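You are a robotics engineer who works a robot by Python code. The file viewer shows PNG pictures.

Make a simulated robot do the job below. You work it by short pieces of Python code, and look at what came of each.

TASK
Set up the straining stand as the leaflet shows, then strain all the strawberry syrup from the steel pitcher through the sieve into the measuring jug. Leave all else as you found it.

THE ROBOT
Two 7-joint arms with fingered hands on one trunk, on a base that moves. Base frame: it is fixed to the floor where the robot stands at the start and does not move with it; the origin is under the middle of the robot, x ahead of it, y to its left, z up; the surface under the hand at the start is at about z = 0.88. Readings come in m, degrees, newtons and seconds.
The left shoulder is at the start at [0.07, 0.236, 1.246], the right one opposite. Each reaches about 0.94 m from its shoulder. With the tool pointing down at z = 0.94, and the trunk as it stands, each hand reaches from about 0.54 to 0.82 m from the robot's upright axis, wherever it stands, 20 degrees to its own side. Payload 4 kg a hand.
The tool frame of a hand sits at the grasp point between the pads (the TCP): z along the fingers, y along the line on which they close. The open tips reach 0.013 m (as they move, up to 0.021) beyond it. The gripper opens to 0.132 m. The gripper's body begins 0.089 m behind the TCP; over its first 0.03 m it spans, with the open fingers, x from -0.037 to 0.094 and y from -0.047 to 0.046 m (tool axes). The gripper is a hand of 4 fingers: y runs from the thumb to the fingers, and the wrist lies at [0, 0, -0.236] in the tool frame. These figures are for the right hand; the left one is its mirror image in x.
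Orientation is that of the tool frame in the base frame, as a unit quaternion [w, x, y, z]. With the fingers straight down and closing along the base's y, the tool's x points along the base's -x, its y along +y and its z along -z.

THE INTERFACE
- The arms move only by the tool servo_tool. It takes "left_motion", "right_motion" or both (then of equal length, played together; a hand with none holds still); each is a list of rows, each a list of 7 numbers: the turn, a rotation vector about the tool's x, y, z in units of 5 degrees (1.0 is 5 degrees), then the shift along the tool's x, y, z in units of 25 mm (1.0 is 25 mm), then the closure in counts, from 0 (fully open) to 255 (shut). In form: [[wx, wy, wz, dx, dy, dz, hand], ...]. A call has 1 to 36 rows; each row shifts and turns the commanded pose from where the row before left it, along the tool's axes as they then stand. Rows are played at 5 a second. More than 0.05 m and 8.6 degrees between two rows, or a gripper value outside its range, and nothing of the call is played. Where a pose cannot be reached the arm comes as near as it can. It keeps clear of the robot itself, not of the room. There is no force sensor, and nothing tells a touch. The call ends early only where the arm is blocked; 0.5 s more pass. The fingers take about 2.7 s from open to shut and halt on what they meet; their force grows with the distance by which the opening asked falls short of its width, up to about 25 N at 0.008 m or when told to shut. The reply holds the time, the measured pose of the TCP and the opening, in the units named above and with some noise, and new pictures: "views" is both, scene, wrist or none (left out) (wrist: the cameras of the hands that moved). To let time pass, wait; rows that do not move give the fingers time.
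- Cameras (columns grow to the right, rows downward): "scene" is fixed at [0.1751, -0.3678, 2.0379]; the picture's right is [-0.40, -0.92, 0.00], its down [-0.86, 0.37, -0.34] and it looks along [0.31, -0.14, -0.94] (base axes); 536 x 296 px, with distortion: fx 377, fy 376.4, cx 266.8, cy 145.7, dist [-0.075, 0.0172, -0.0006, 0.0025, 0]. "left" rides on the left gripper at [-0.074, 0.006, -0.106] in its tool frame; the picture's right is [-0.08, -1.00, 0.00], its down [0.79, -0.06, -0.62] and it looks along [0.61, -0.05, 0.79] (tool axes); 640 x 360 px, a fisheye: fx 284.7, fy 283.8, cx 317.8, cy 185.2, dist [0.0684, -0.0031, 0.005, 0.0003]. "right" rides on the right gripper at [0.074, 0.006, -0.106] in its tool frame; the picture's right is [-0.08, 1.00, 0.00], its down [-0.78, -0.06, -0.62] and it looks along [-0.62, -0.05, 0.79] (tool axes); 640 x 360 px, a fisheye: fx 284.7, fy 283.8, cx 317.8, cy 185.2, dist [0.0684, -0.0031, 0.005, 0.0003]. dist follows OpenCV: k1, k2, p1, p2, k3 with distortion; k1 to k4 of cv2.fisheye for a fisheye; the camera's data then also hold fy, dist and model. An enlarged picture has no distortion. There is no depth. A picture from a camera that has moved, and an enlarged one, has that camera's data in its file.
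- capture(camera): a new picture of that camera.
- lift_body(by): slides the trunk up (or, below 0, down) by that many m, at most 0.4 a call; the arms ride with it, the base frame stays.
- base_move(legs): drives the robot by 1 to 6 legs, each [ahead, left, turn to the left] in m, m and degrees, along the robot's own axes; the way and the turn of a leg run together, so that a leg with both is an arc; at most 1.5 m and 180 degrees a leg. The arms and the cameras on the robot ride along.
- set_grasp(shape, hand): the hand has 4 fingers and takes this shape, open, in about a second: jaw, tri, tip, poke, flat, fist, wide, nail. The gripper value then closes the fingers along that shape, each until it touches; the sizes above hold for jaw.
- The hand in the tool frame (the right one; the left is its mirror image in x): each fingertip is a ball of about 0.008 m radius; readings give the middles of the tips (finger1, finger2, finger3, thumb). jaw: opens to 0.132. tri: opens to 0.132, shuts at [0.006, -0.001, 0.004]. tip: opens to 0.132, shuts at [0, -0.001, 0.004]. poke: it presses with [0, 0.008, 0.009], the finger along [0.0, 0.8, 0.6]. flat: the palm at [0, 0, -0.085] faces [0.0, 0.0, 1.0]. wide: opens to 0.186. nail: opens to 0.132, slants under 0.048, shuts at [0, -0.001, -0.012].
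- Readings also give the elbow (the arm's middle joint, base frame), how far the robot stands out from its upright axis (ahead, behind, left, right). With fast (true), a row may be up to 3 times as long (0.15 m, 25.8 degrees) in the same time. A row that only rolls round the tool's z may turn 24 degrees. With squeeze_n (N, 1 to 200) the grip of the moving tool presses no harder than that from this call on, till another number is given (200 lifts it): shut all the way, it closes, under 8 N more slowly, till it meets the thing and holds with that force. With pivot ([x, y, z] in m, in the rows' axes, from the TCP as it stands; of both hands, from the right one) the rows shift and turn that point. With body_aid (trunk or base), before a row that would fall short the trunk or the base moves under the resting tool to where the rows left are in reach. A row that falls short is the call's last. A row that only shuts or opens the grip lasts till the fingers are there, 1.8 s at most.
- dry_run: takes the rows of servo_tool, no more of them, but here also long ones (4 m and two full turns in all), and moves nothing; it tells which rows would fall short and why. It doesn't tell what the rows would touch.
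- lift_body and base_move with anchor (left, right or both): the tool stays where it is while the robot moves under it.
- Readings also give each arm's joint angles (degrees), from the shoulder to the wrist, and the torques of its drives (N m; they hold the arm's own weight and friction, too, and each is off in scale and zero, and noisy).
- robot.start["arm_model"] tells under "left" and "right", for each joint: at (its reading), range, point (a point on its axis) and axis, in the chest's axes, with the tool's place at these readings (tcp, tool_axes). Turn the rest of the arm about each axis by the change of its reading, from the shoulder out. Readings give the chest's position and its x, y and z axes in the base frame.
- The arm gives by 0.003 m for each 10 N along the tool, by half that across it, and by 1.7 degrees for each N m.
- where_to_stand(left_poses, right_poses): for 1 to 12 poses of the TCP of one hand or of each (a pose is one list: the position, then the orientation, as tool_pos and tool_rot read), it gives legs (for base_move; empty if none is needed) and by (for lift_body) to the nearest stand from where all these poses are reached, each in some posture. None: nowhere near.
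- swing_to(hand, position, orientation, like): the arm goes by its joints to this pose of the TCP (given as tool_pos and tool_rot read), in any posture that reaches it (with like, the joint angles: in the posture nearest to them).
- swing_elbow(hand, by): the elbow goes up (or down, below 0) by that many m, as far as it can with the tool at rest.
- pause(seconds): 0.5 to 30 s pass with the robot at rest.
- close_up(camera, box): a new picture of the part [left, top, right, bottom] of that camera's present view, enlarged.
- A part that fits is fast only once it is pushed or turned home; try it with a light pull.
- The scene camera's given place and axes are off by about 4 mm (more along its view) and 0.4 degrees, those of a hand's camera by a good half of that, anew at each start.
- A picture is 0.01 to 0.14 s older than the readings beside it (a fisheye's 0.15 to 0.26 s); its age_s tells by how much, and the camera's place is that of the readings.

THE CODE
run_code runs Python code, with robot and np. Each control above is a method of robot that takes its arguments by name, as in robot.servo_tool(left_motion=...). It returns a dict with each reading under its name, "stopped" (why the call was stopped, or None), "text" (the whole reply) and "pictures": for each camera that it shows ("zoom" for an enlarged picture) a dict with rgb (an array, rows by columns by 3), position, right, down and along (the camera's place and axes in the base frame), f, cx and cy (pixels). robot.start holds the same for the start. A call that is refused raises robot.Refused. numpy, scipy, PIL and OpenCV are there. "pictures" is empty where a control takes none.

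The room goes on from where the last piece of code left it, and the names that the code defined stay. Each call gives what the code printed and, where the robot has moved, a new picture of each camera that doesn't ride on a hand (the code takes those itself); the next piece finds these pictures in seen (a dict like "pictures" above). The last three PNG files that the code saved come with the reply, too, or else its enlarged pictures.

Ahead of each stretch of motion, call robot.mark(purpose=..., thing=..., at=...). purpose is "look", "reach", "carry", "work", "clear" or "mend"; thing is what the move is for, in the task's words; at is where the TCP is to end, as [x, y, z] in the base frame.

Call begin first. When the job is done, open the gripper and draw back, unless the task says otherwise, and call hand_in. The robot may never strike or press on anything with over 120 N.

Request:
begin()

```text
The code runs in /workdir/runs/start0.
time: 0.0
left_tool_pos: [0.4785, -0.082, 1.1008]
left_tool_rot: [-0.002, 0.0, 1.0, 0.001]
left_opening: 0.1318
left_shape: jaw
left_fingertips: [[-0.0228, 0.0746, 0.0054], [-0.0002, 0.0738, 0.005], [0.0231, 0.0739, 0.0051], [0.0002, -0.0756, 0.0039]]
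left_joint angles: [129.0, -3.1, -109.6, 87.8, -69.4, 39.6, -88.5]
left_joint torques: [23.08, 5.22, 5.46, -3.52, 0.12, -0.15, -0.08]
left_elbow: [0.3472, 0.1882, 1.4535]
right_tool_pos: [0.241, -0.7495, 1.1392]
right_tool_rot: [-0.001, 0.001, 1.0, 0.001]
right_opening: 0.1317
right_shape: jaw
right_fingertips: [[0.0233, 0.0746, 0.0048], [0.0007, 0.0746, 0.0052], [-0.0228, 0.0742, 0.0053], [0.0002, -0.075, 0.004]]
right_joint angles: [8.7, 133.9, -43.5, 78.2, -69.3, 48.4, -23.3]
right_joint torques: [5.4, 19.95, 5.76, -6.85, -0.07, -0.1, -0.2]
right_elbow: [0.0594, -0.4991, 1.4736]
trunk travel left (down, up): [-0.725, 0.215]
robot x, y, heading: [-0.0023, -0.0011, -0.0]
stands out: [0.579, 0.288, 0.294, 0.836]
chest position: [0.0025, -0.0033, 1.2448]
chest axes: [[1.0, 0.0, -0.0024], [0.0, 1.0, 0.0026], [0.0024, -0.0026, 1.0]]
at 0 s; pictures: scene
```

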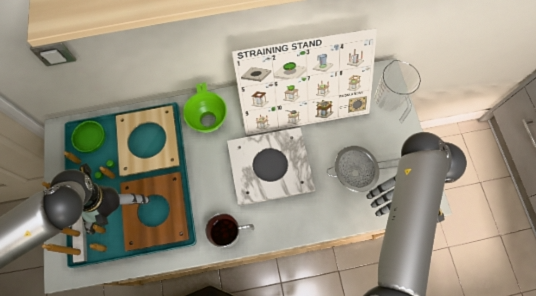

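```python
from PIL import Image
import cv2
print(robot.start.keys())
def save(p,name,scale=1):
    im=Image.fromarray(p['rgb'])
    if scale!=1: im=im.resize((int(im.width*scale),int(im.height*scale)),Image.LANCZOS)
    im.save(name)
r=robot.close_up(camera='scene',box=[228,25,383,138])
p=r['pictures']['zoom']
print(p['rgb'].shape,{k:v for k,v in p.items() if k!='rgb'})
save(p,'leaf.png',2)
print(robot.start['arm_model'])
```

```text
dict_keys(['stopped', 'text', 'time', 'left_tool_pos', 'left_tool_rot', 'left_opening', 'left_shape', 'left_fingertips', 'left_joint angles', 'left_joint torques', 'left_elbow', 'right_tool_pos', 'right_tool_rot', 'right_opening', 'right_shape', 'right_fingertips', 'right_joint angles', 'right_joint torques', 'right_elbow', 'trunk travel left (down, up)', 'robot x, y, heading', 'stands out', 'chest position', 'chest axes', 'pictures', 'arm_model'])
(294, 536, 3) {'position': array([ 0.1751, -0.3678,  2.0379]), 'right': array([-0.3981, -0.9174,  0.    ]), 'down': array([-0.8628,  0.3744, -0.3396]), 'along': array([ 0.3115, -0.1352, -0.9406]), 'f': 964.7, 'cx': 167.9, 'cy': 313.1, 'age_s': 0.036}
{'left': {'at': [129.0, -3.13, -109.64, 87.81, -69.39, 39.64, -88.54], 'range': [[-66.0, 170.0], [-23.0, 147.0], [-147.0, 147.0], [2.0, 144.0], [-84.0, 84.0], [-115.0, 115.0], [-172.0, 172.0]], 'point': [[0.067, 0.1655, 0.0], [0.067, 0.2387, -0.0002], [0.1477, 0.2332, 0.0655], [0.3414, 0.1908, 0.2097], [0.422, -0.0738, 0.1551], [0.4723, -0.0753, 0.0949], [0.4725, -0.0756, 0.0399]], 'axis': [[0.0, -1.0, 0.0026], [-0.6312, 0.002, 0.7756], [-0.7745, 0.053, -0.6304], [0.6087, 0.3338, -0.7198], [-0.7674, 0.0171, -0.641], [0.0255, 0.9997, -0.0039], [-0.0038, 0.004, 1.0]], 'slides': [False, False, False, False, False, False, False], 'tcp': [0.4732, -0.0763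, -0.1415], 'tool_axes': [[-1.0, 0.0001, -0.0038], [0.0001, 1.0, -0.004], [0.0038, -0.004, -1.0]]}, 'right': {'at': [8.71, 133.86, -43.47, 78.25, -69.28, 48.37, -23.32], 'range': [[-66.0, 170.0], [-23.0, 147.0], [-147.0, 147.0], [2.0, 144.0], [-84.0, 84.0], [-115.0, 115.0], [-172.0, 172.0]], 'point': [[0.067, -0.159, 0.0009], [0.067, -0.2323, 0.001], [0.0559, -0.3072, 0.0726], [0.0549, -0.4971, 0.2277], [0.258, -0.6882, 0.1868], [0.235, -0.7423, 0.1348], [0.2352, -0.7426, 0.0798]], 'axis': [[0.0, -1.0, 0.0026], [-0.9881, -0.0004, -0.1538], [-0.1065, -0.7193, 0.6865], [0.5993, 0.5044, 0.6216], [-0.2659, -0.6069, 0.749], [0.9183, -0.3959, 0.0052], [0.0039, -0.0043, -1.0]], 'slides': [False, False, False, False, False, False, False], 'tcp': [0.2359, -0.7433, -0.1015], 'tool_axes': [[-1.0, 0.0, -0.0039], [0.0001, 1.0, -0.0043], [0.0039, -0.0043, -1.0]]}}
at 0 s; pictures: leaf.png
```

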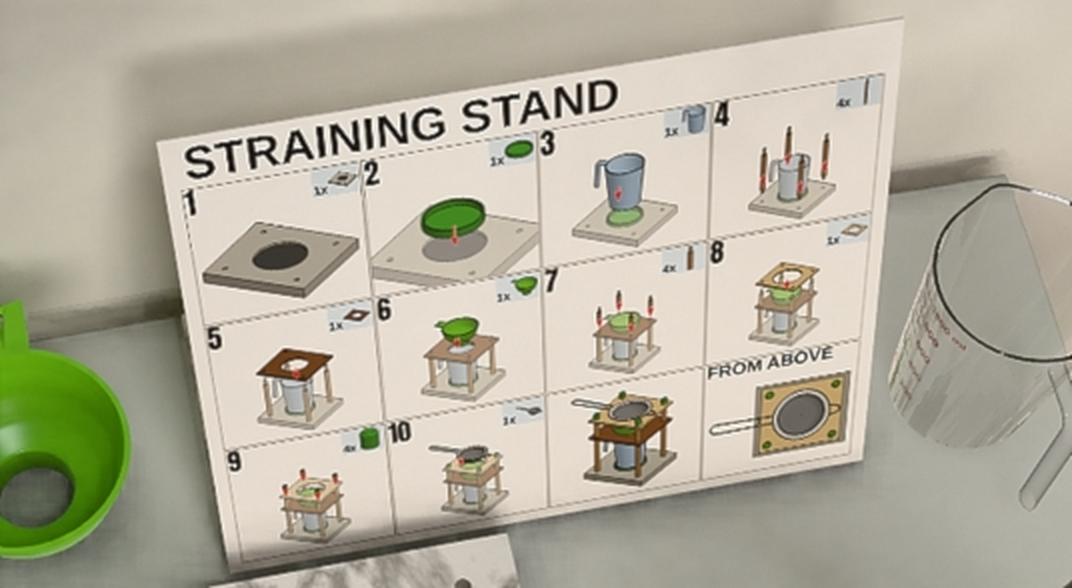

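```python
def zoom(box,name,scale=2,cam='scene'):
    r=robot.close_up(camera=cam,box=box)
    p=r['pictures']['zoom']; save(p,name,scale); return p
a=zoom([232,45,322,95],'a.png',2.5)
b=zoom([295,35,385,85],'b.png',2.5)
c=zoom([236,85,326,135],'c.png',2.5)
```

```text
at 0 s; pictures: a.png, b.png, c.png
```

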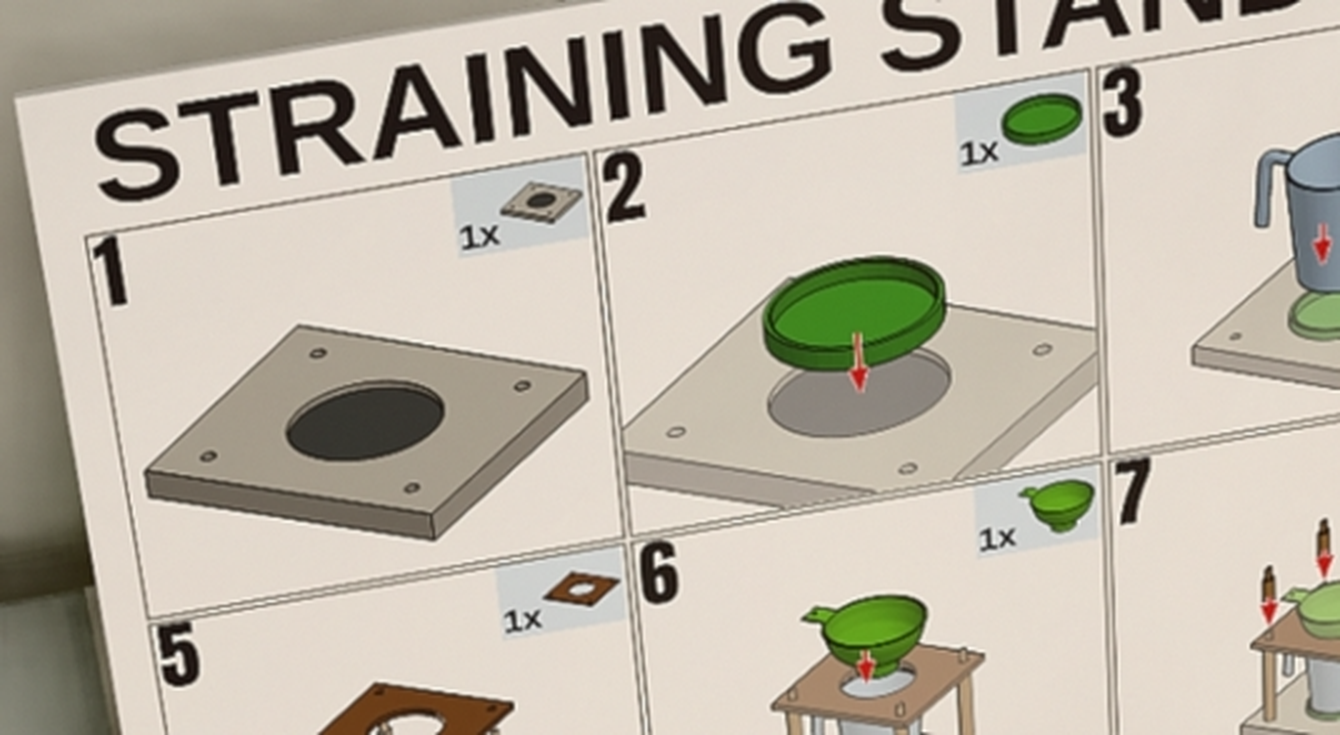

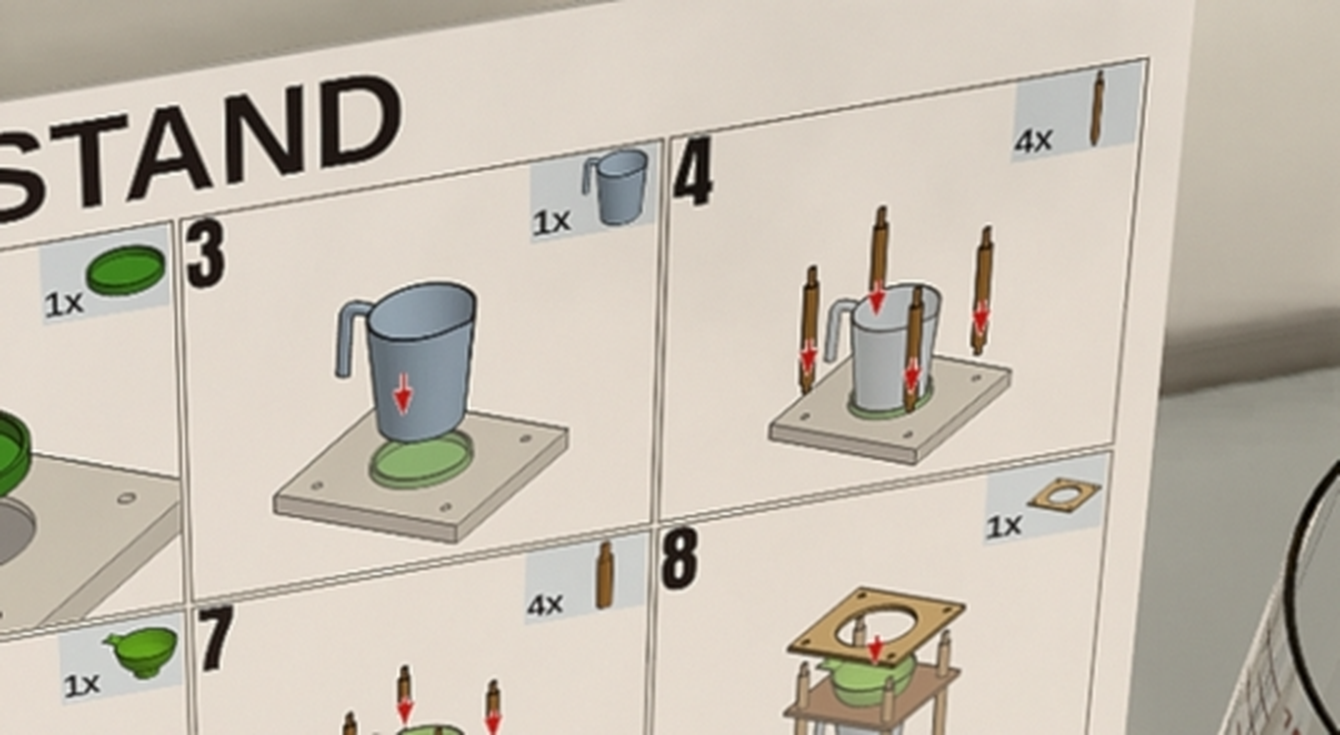

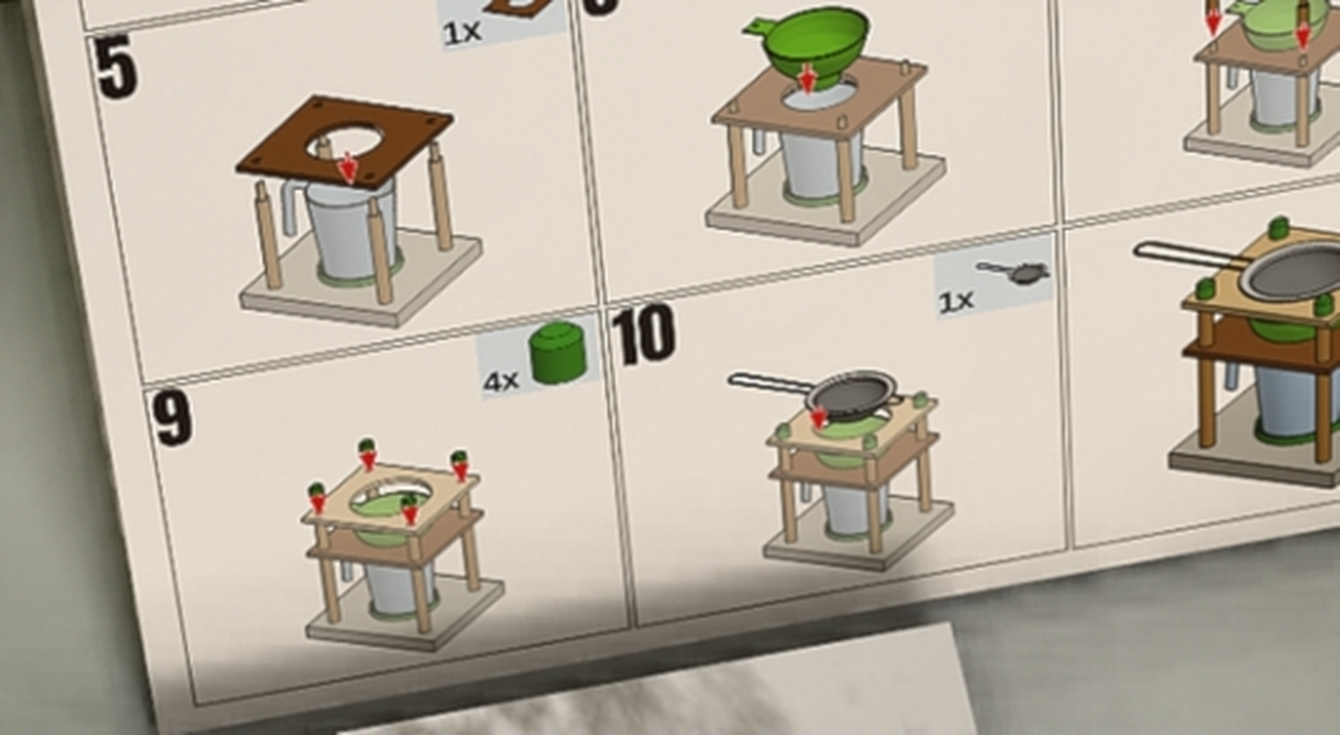

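```python
d=zoom([295,75,385,125],'a.png',2.5)
e=zoom([35,90,205,190],'b.png',2.5)
f=zoom([35,170,205,275],'c.png',2.5)
```

```text
at 0 s; pictures: a.png, b.png, c.png
```

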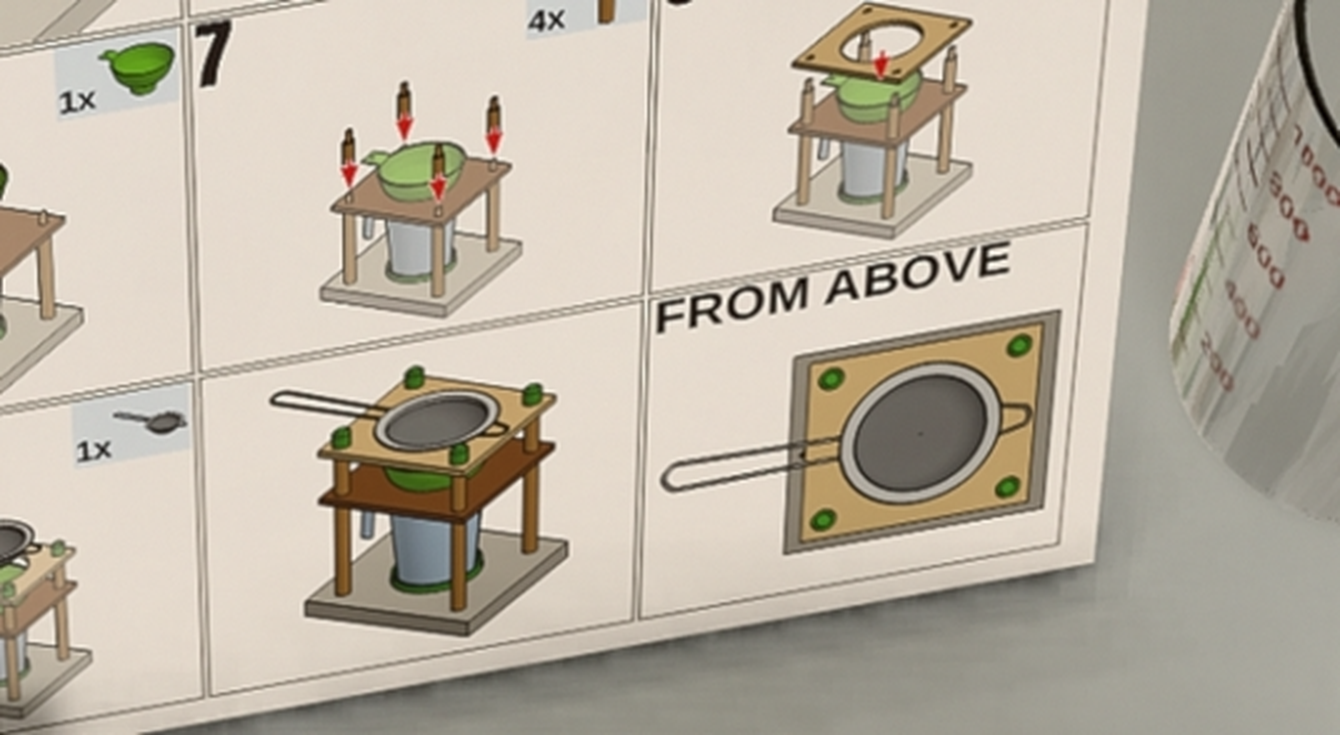

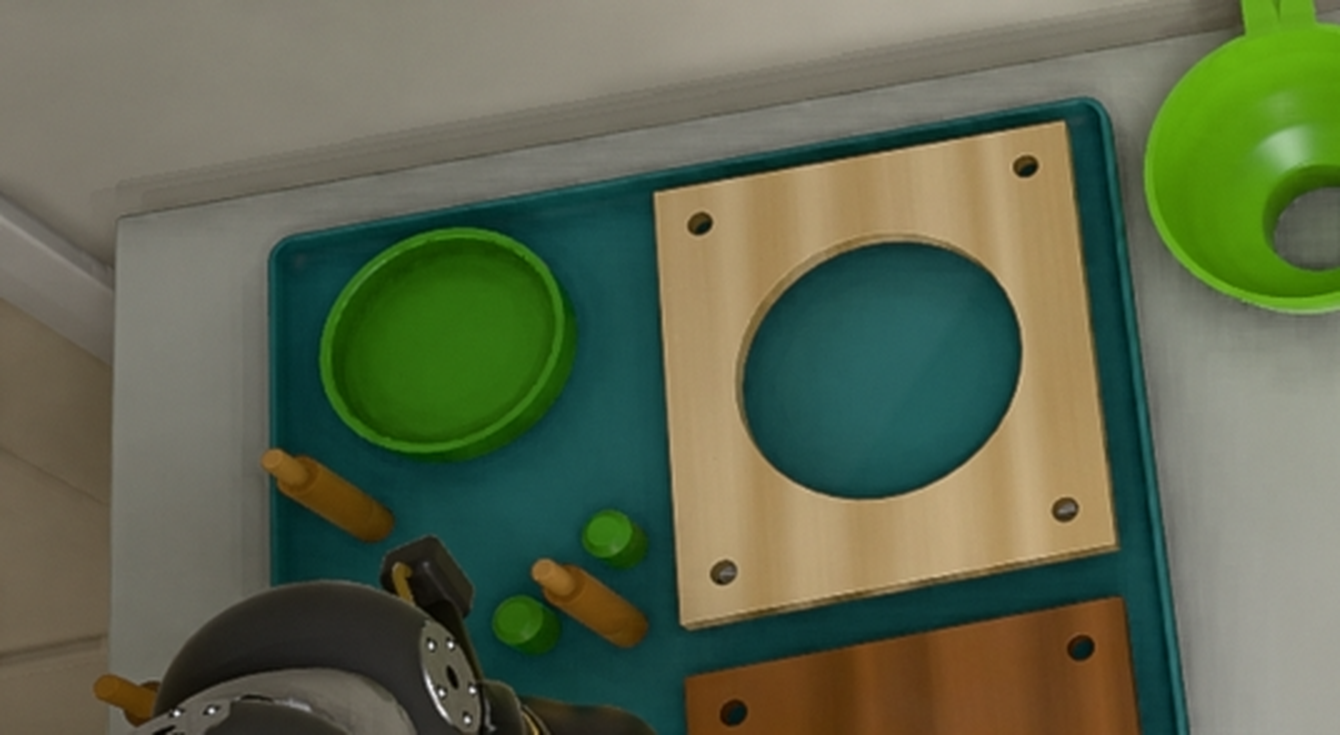

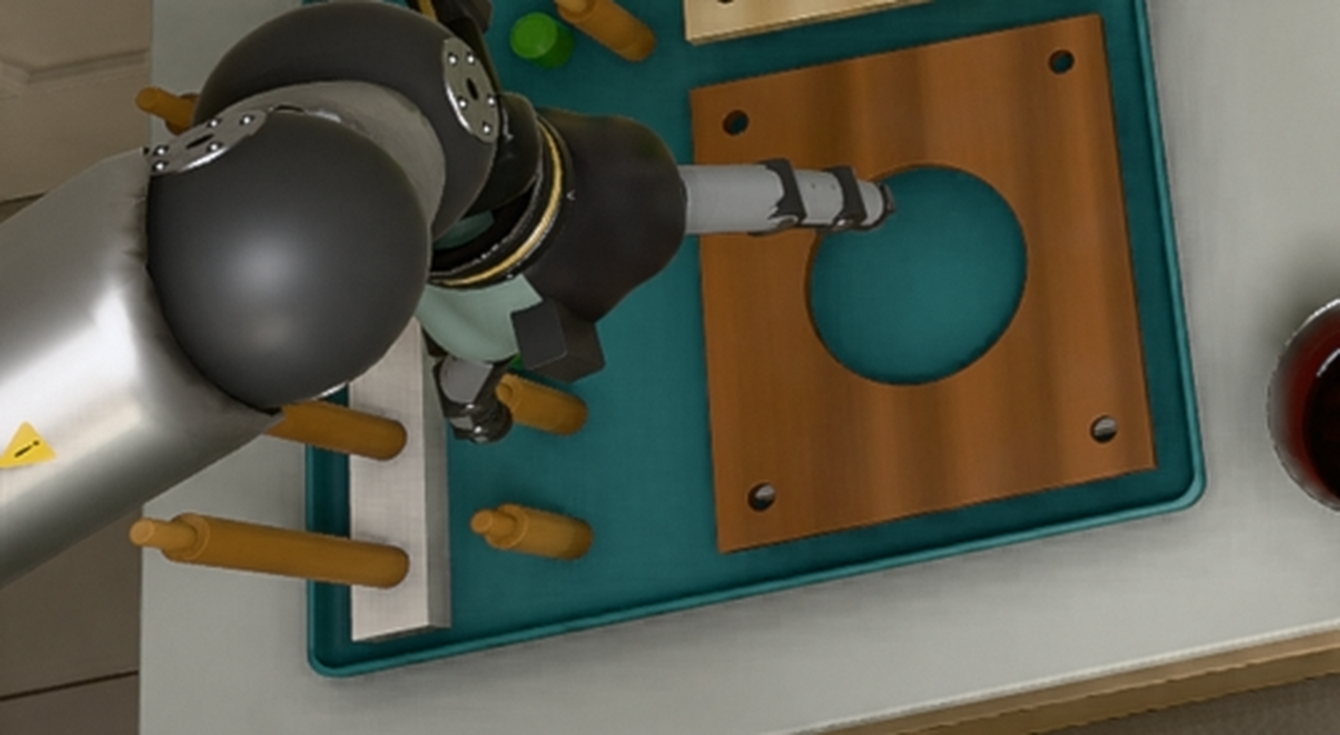

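```python
g=zoom([190,115,350,255],'a.png',2.5)
h=zoom([320,50,470,230],'b.png',2.5)
L0=robot.capture(camera='left')['pictures']['left']; R0=robot.capture(camera='right')['pictures']['right']
Image.fromarray(np.vstack([L0['rgb'],R0['rgb']])).resize((1280,1440),Image.LANCZOS).save('c.png')
print({k:v for k,v in L0.items() if k!='rgb'})
print({k:v for k,v in robot.start['pictures']['scene'].items() if k!='rgb'})
```

```text
{'position': array([ 0.5531, -0.0757,  1.2057]), 'right': array([ 0.0778, -0.997 , -0.0014]), 'down': array([-0.7839, -0.062 ,  0.6177]), 'along': array([-0.616 , -0.0469, -0.7864]), 'f': 284.7, 'cx': 317.8, 'cy': 185.2, 'fy': 283.8, 'dist': array([ 0.0684, -0.0031,  0.005 ,  0.0003]), 'model': 'fisheye', 'age_s': 0.255}
{'position': array([ 0.1751, -0.3678,  2.0379]), 'right': array([-0.3981, -0.9174,  0.    ]), 'down': array([-0.8628,  0.3744, -0.3396]), 'along': array([ 0.3115, -0.1352, -0.9406]), 'f': 377.0, 'cx': 266.8, 'cy': 145.7, 'fy': 376.4, 'dist': array([-0.075 ,  0.0172, -0.0006,  0.0025,  0.    ]), 'model': 'radial', 'age_s': 0.036}
at 0 s; pictures: a.png, b.png, c.png
```

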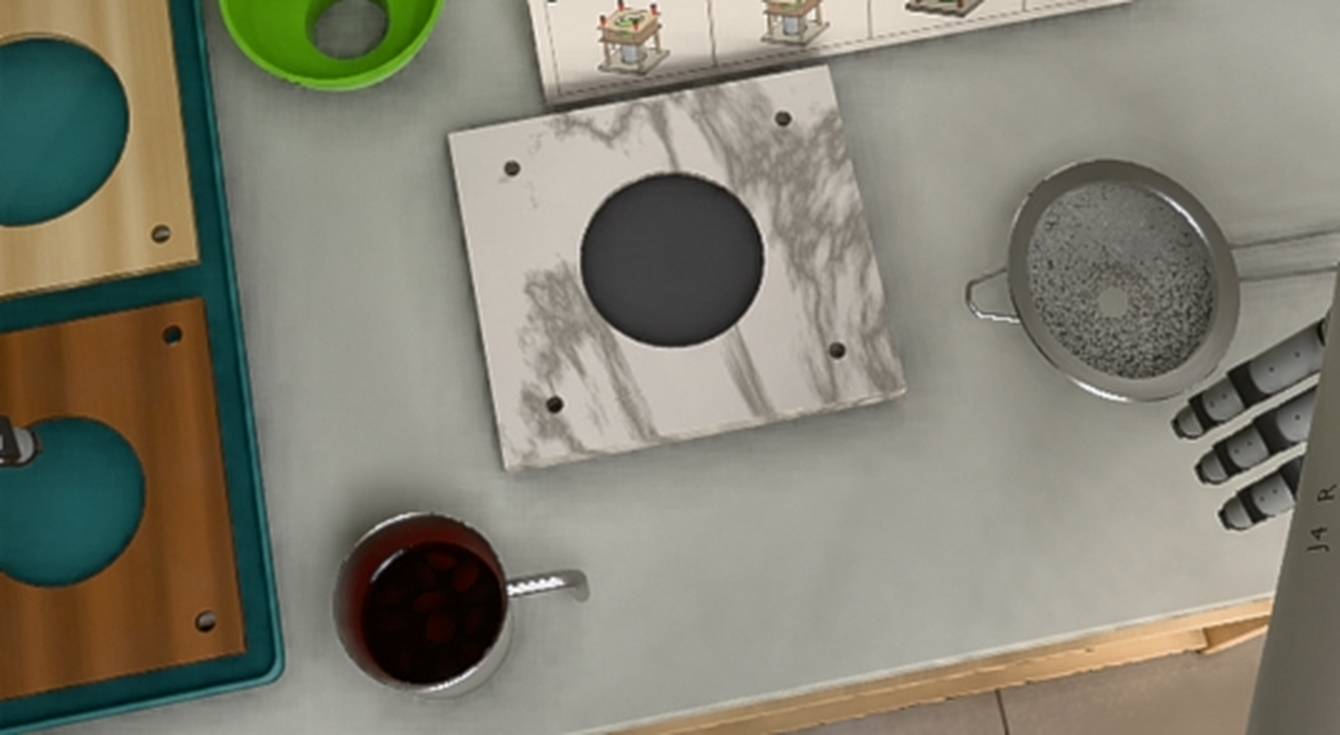

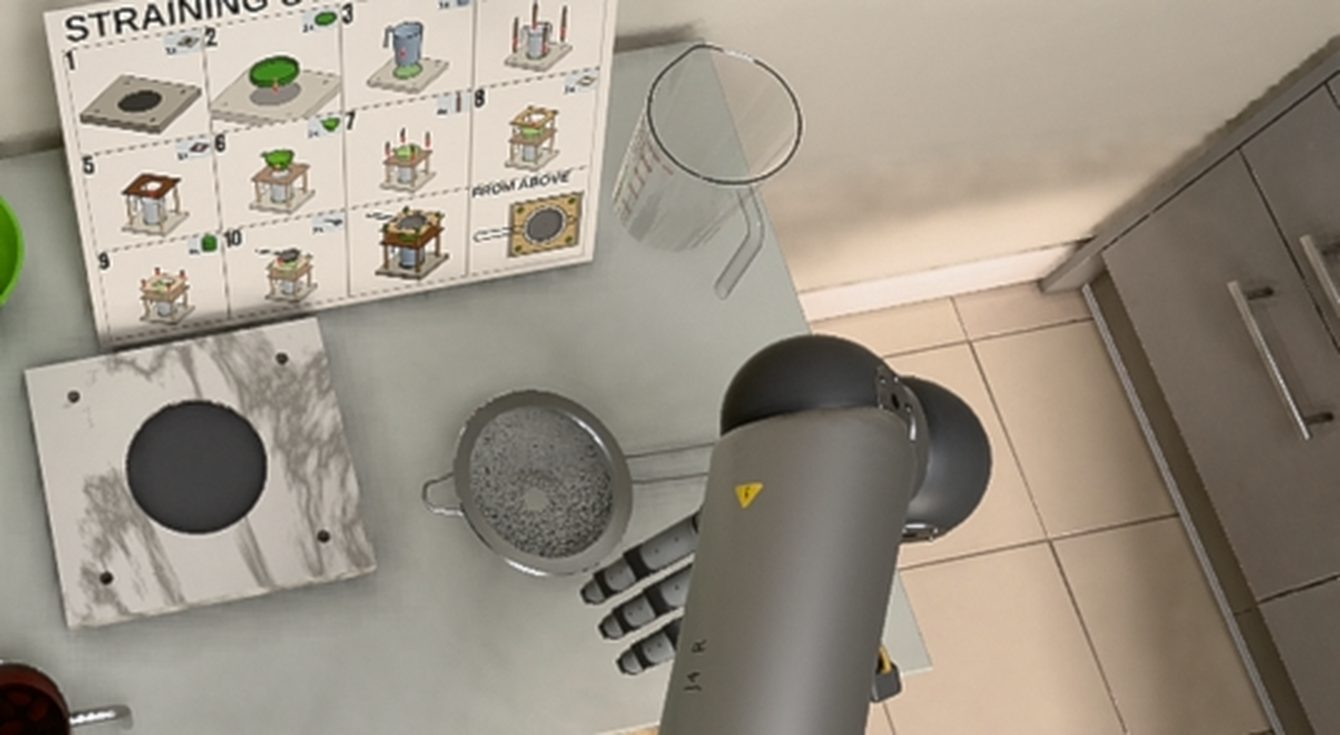

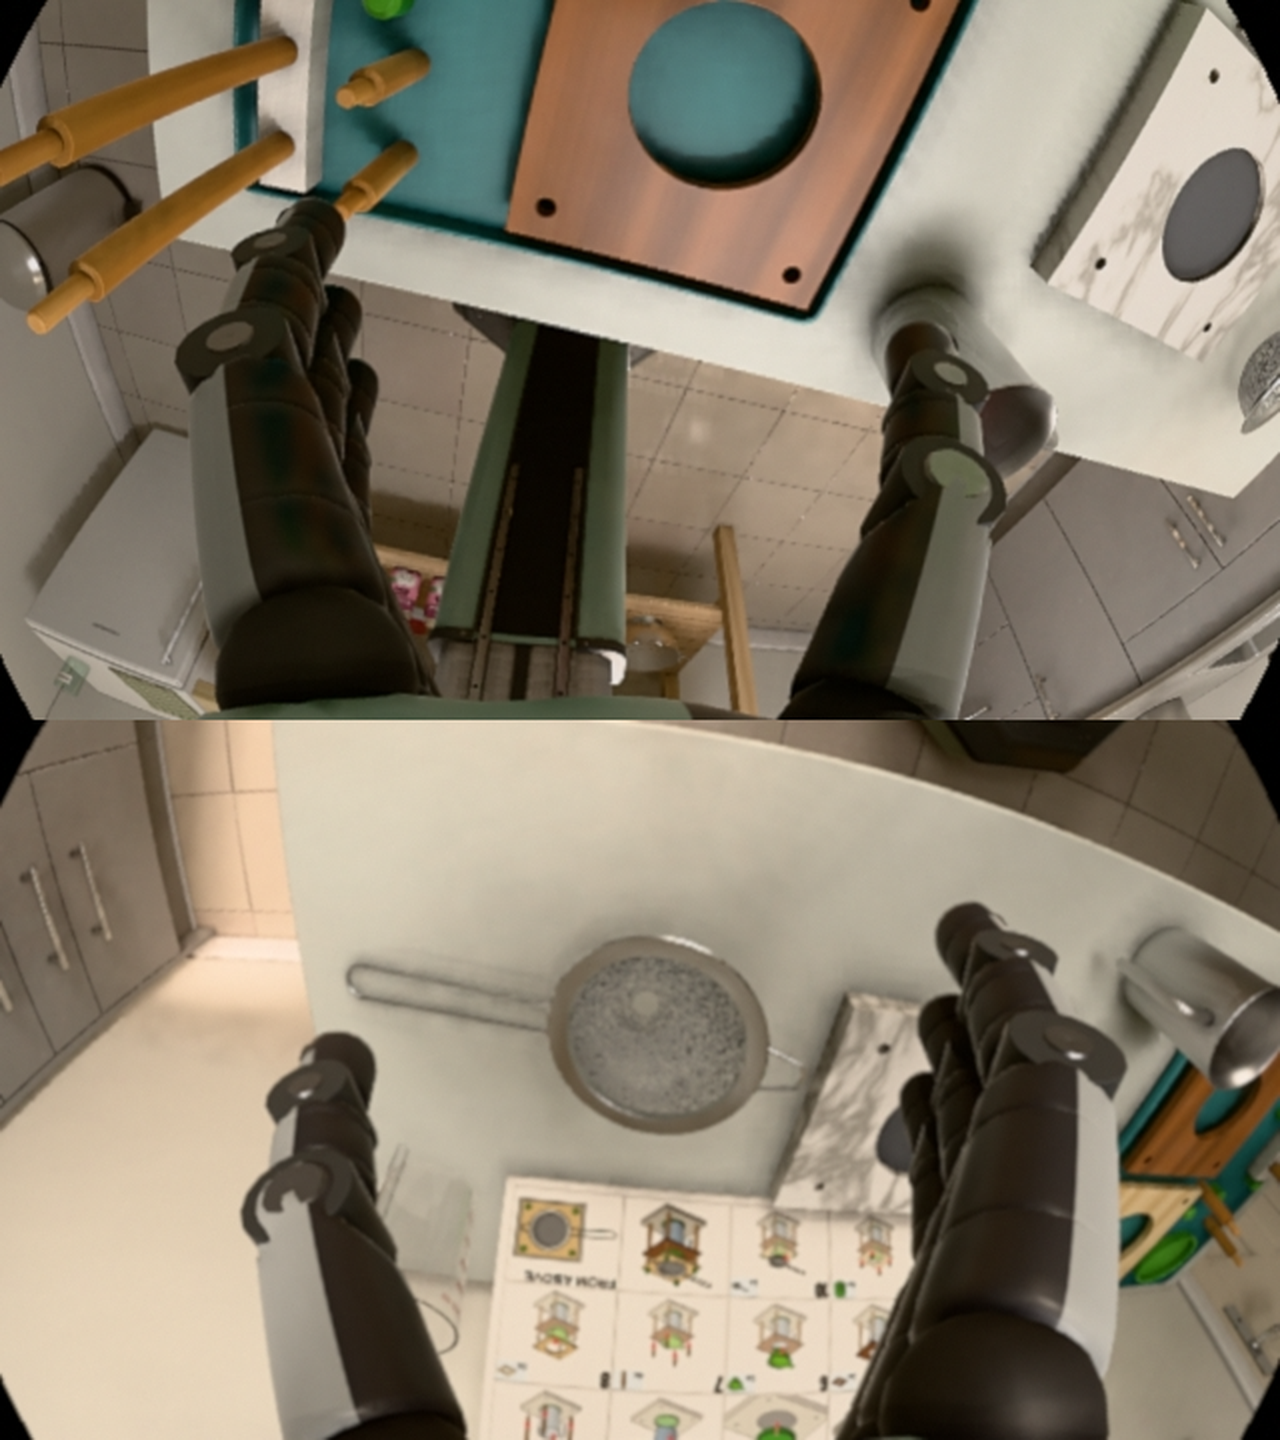

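```python
from scipy.spatial.transform import Rotation as Rot
np.set_printoptions(precision=4,suppress=True,linewidth=150)
def camR(p):
    R=np.array([p['right'],p['down'],p['along']],float)
    u,s,vt=np.linalg.svd(R); return u@vt
def proj(p,X):
    X=np.atleast_2d(np.asarray(X,float)); c=(X-p['position'])@camR(p).T
    f=p['f']; fy=p.get('fy',f); m=p.get('model')
    if m=='fisheye':
        r=np.hypot(c[:,0],c[:,1]); th=np.arctan2(r,c[:,2]); k=p['dist']
        td=th*(1+k[0]*th**2+k[1]*th**4+k[2]*th**6+k[3]*th**8)
        s=td/np.maximum(r,1e-9); x=c[:,0]*s; y=c[:,1]*s
    else:
        x=c[:,0]/c[:,2]; y=c[:,1]/c[:,2]
        if m=='radial':
            k1,k2,p1,p2,k3=p['dist']; r2=x*x+y*y; g=1+k1*r2+k2*r2**2+k3*r2**3
            x,y=x*g+2*p1*x*y+p2*(r2+2*x*x), y*g+p1*(r2+2*y*y)+2*p2*x*y
    return np.stack([f*x+p['cx'],fy*y+p['cy']],1)
def ray(p,uv):
    uv=np.atleast_2d(np.asarray(uv,float)); f=p['f']; fy=p.get('fy',f); m=p.get('model')
    x=(uv[:,0]-p['cx'])/f; y=(uv[:,1]-p['cy'])/fy
    if m=='fisheye':
        td=np.hypot(x,y); k=p['dist']; th=td.copy()
        for i in range(30):
            th-= (th*(1+k[0]*th**2+k[1]*th**4+k[2]*th**6+k[3]*th**8)-td)/(1+3*k[0]*th**2+5*k[1]*th**4+7*k[2]*th**6+9*k[3]*th**8)
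        s=np.sin(th)/np.maximum(td,1e-9); c=np.stack([x*s,y*s,np.cos(th)],1)
    else:
        if m=='radial':
            K=np.array([[f,0,p['cx']],[0,fy,p['cy']],[0,0,1]])
            q=cv2.undistortPoints(uv.reshape(-1,1,2),K,np.array(p['dist'])).reshape(-1,2); x,y=q[:,0],q[:,1]
        c=np.stack([x,y,np.ones_like(x)],1); c/=np.linalg.norm(c,axis=1)[:,None]
    return c@camR(p)
def onz(p,uv,z):
    d=ray(p,uv); t=(z-p['position'][2])/d[:,2]; r=p['position']+d*t[:,None]
    return r[0] if len(r)==1 else r
def un(uv,s): return (np.asarray(uv,float)+0.5)/s-0.5
def tri(obs):
    A=np.zeros((3,3));b=np.zeros(3)
    ds=[]
    for p,uv in obs:
        d=ray(p,uv)[0]; M=np.eye(3)-np.outer(d,d); A+=M; b+=M@p['position']; ds.append(M)
    X=np.linalg.solve(A,b)
    return X,[round(float(np.linalg.norm(M@(X-p['position']))),4) for M,(p,_) in zip(ds,obs)]
def ortho(p,z,x0,x1,y0,y1,res=0.001):
    xs=np.arange(x1,x0,-res); ys=np.arange(y1,y0,-res)
    XX,YY=np.meshgrid(xs,ys,indexing='ij')
    uv=proj(p,np.stack([XX.ravel(),YY.ravel(),np.full(XX.size,z)],1)).astype(np.float32)
    return cv2.remap(p['rgb'],uv[:,0].reshape(XX.shape),uv[:,1].reshape(XX.shape),cv2.INTER_CUBIC)
S0=robot.start['pictures']['scene']
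im=ortho(S0,0.88,-0.1,0.95,-1.1,0.3).copy()
for x in np.arange(0,0.95,0.1):
    r=int((0.95-x)/0.001); cv2.line(im,(0,r),(im.shape[1],r),(255,255,0),1); cv2.putText(im,'%.1f'%x,(2,r-3),0,0.5,(255,255,0),1)
for y in np.arange(-1.0,0.3,0.1):
    c_=int((0.3-y)/0.001); cv2.line(im,(c_,0),(c_,im.shape[0]),(255,255,0),1); cv2.putText(im,'%.1f'%y,(c_+2,14),0,0.5,(255,255,0),1)
Image.fromarray(im).save('a.png')
```

```text
at 0 s; pictures: a.png
```

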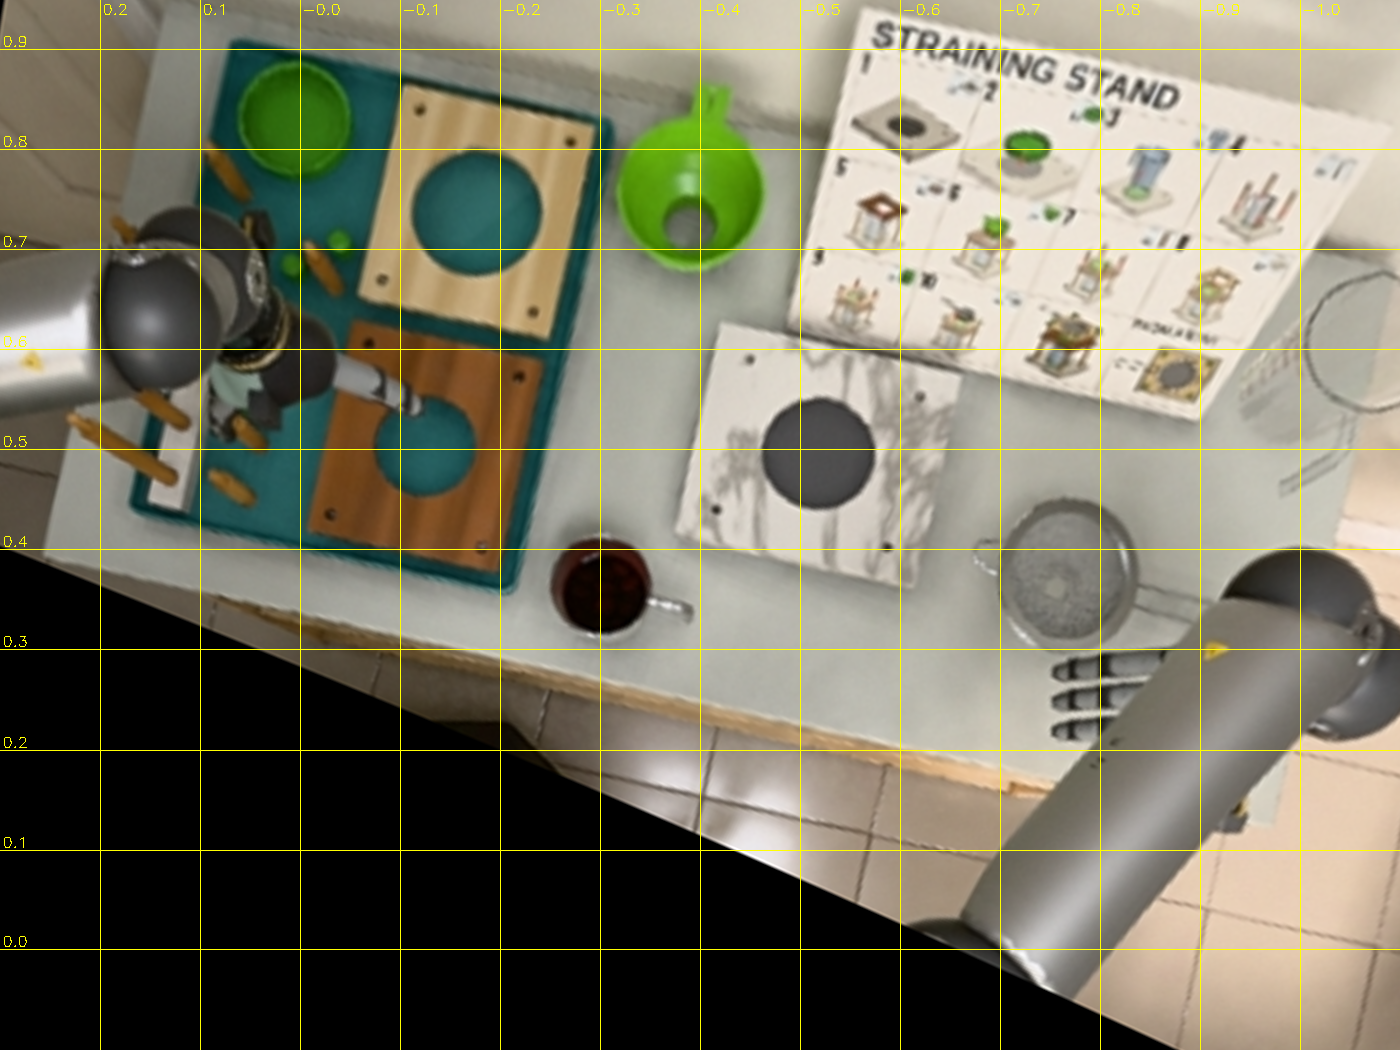

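```python
la=zoom([0,0,240,170],'a.png',2,'left')
lb=zoom([230,0,500,170],'b.png',2,'left')
lc=zoom([420,0,640,250],'c.png',2,'left')
print(la['rgb'].shape,{k:v for k,v in la.items() if k!='rgb'})
```

```text
(640, 640, 3) {'position': array([ 0.5531, -0.0757,  1.2057]), 'right': array([ 0.0778, -0.997 , -0.0014]), 'down': array([-0.7839, -0.062 ,  0.6177]), 'along': array([-0.616 , -0.0469, -0.7864]), 'f': 306.2, 'cx': 656.5, 'cy': 656.5, 'age_s': 0.255}
at 0 s; pictures: a.png, b.png, c.png
```

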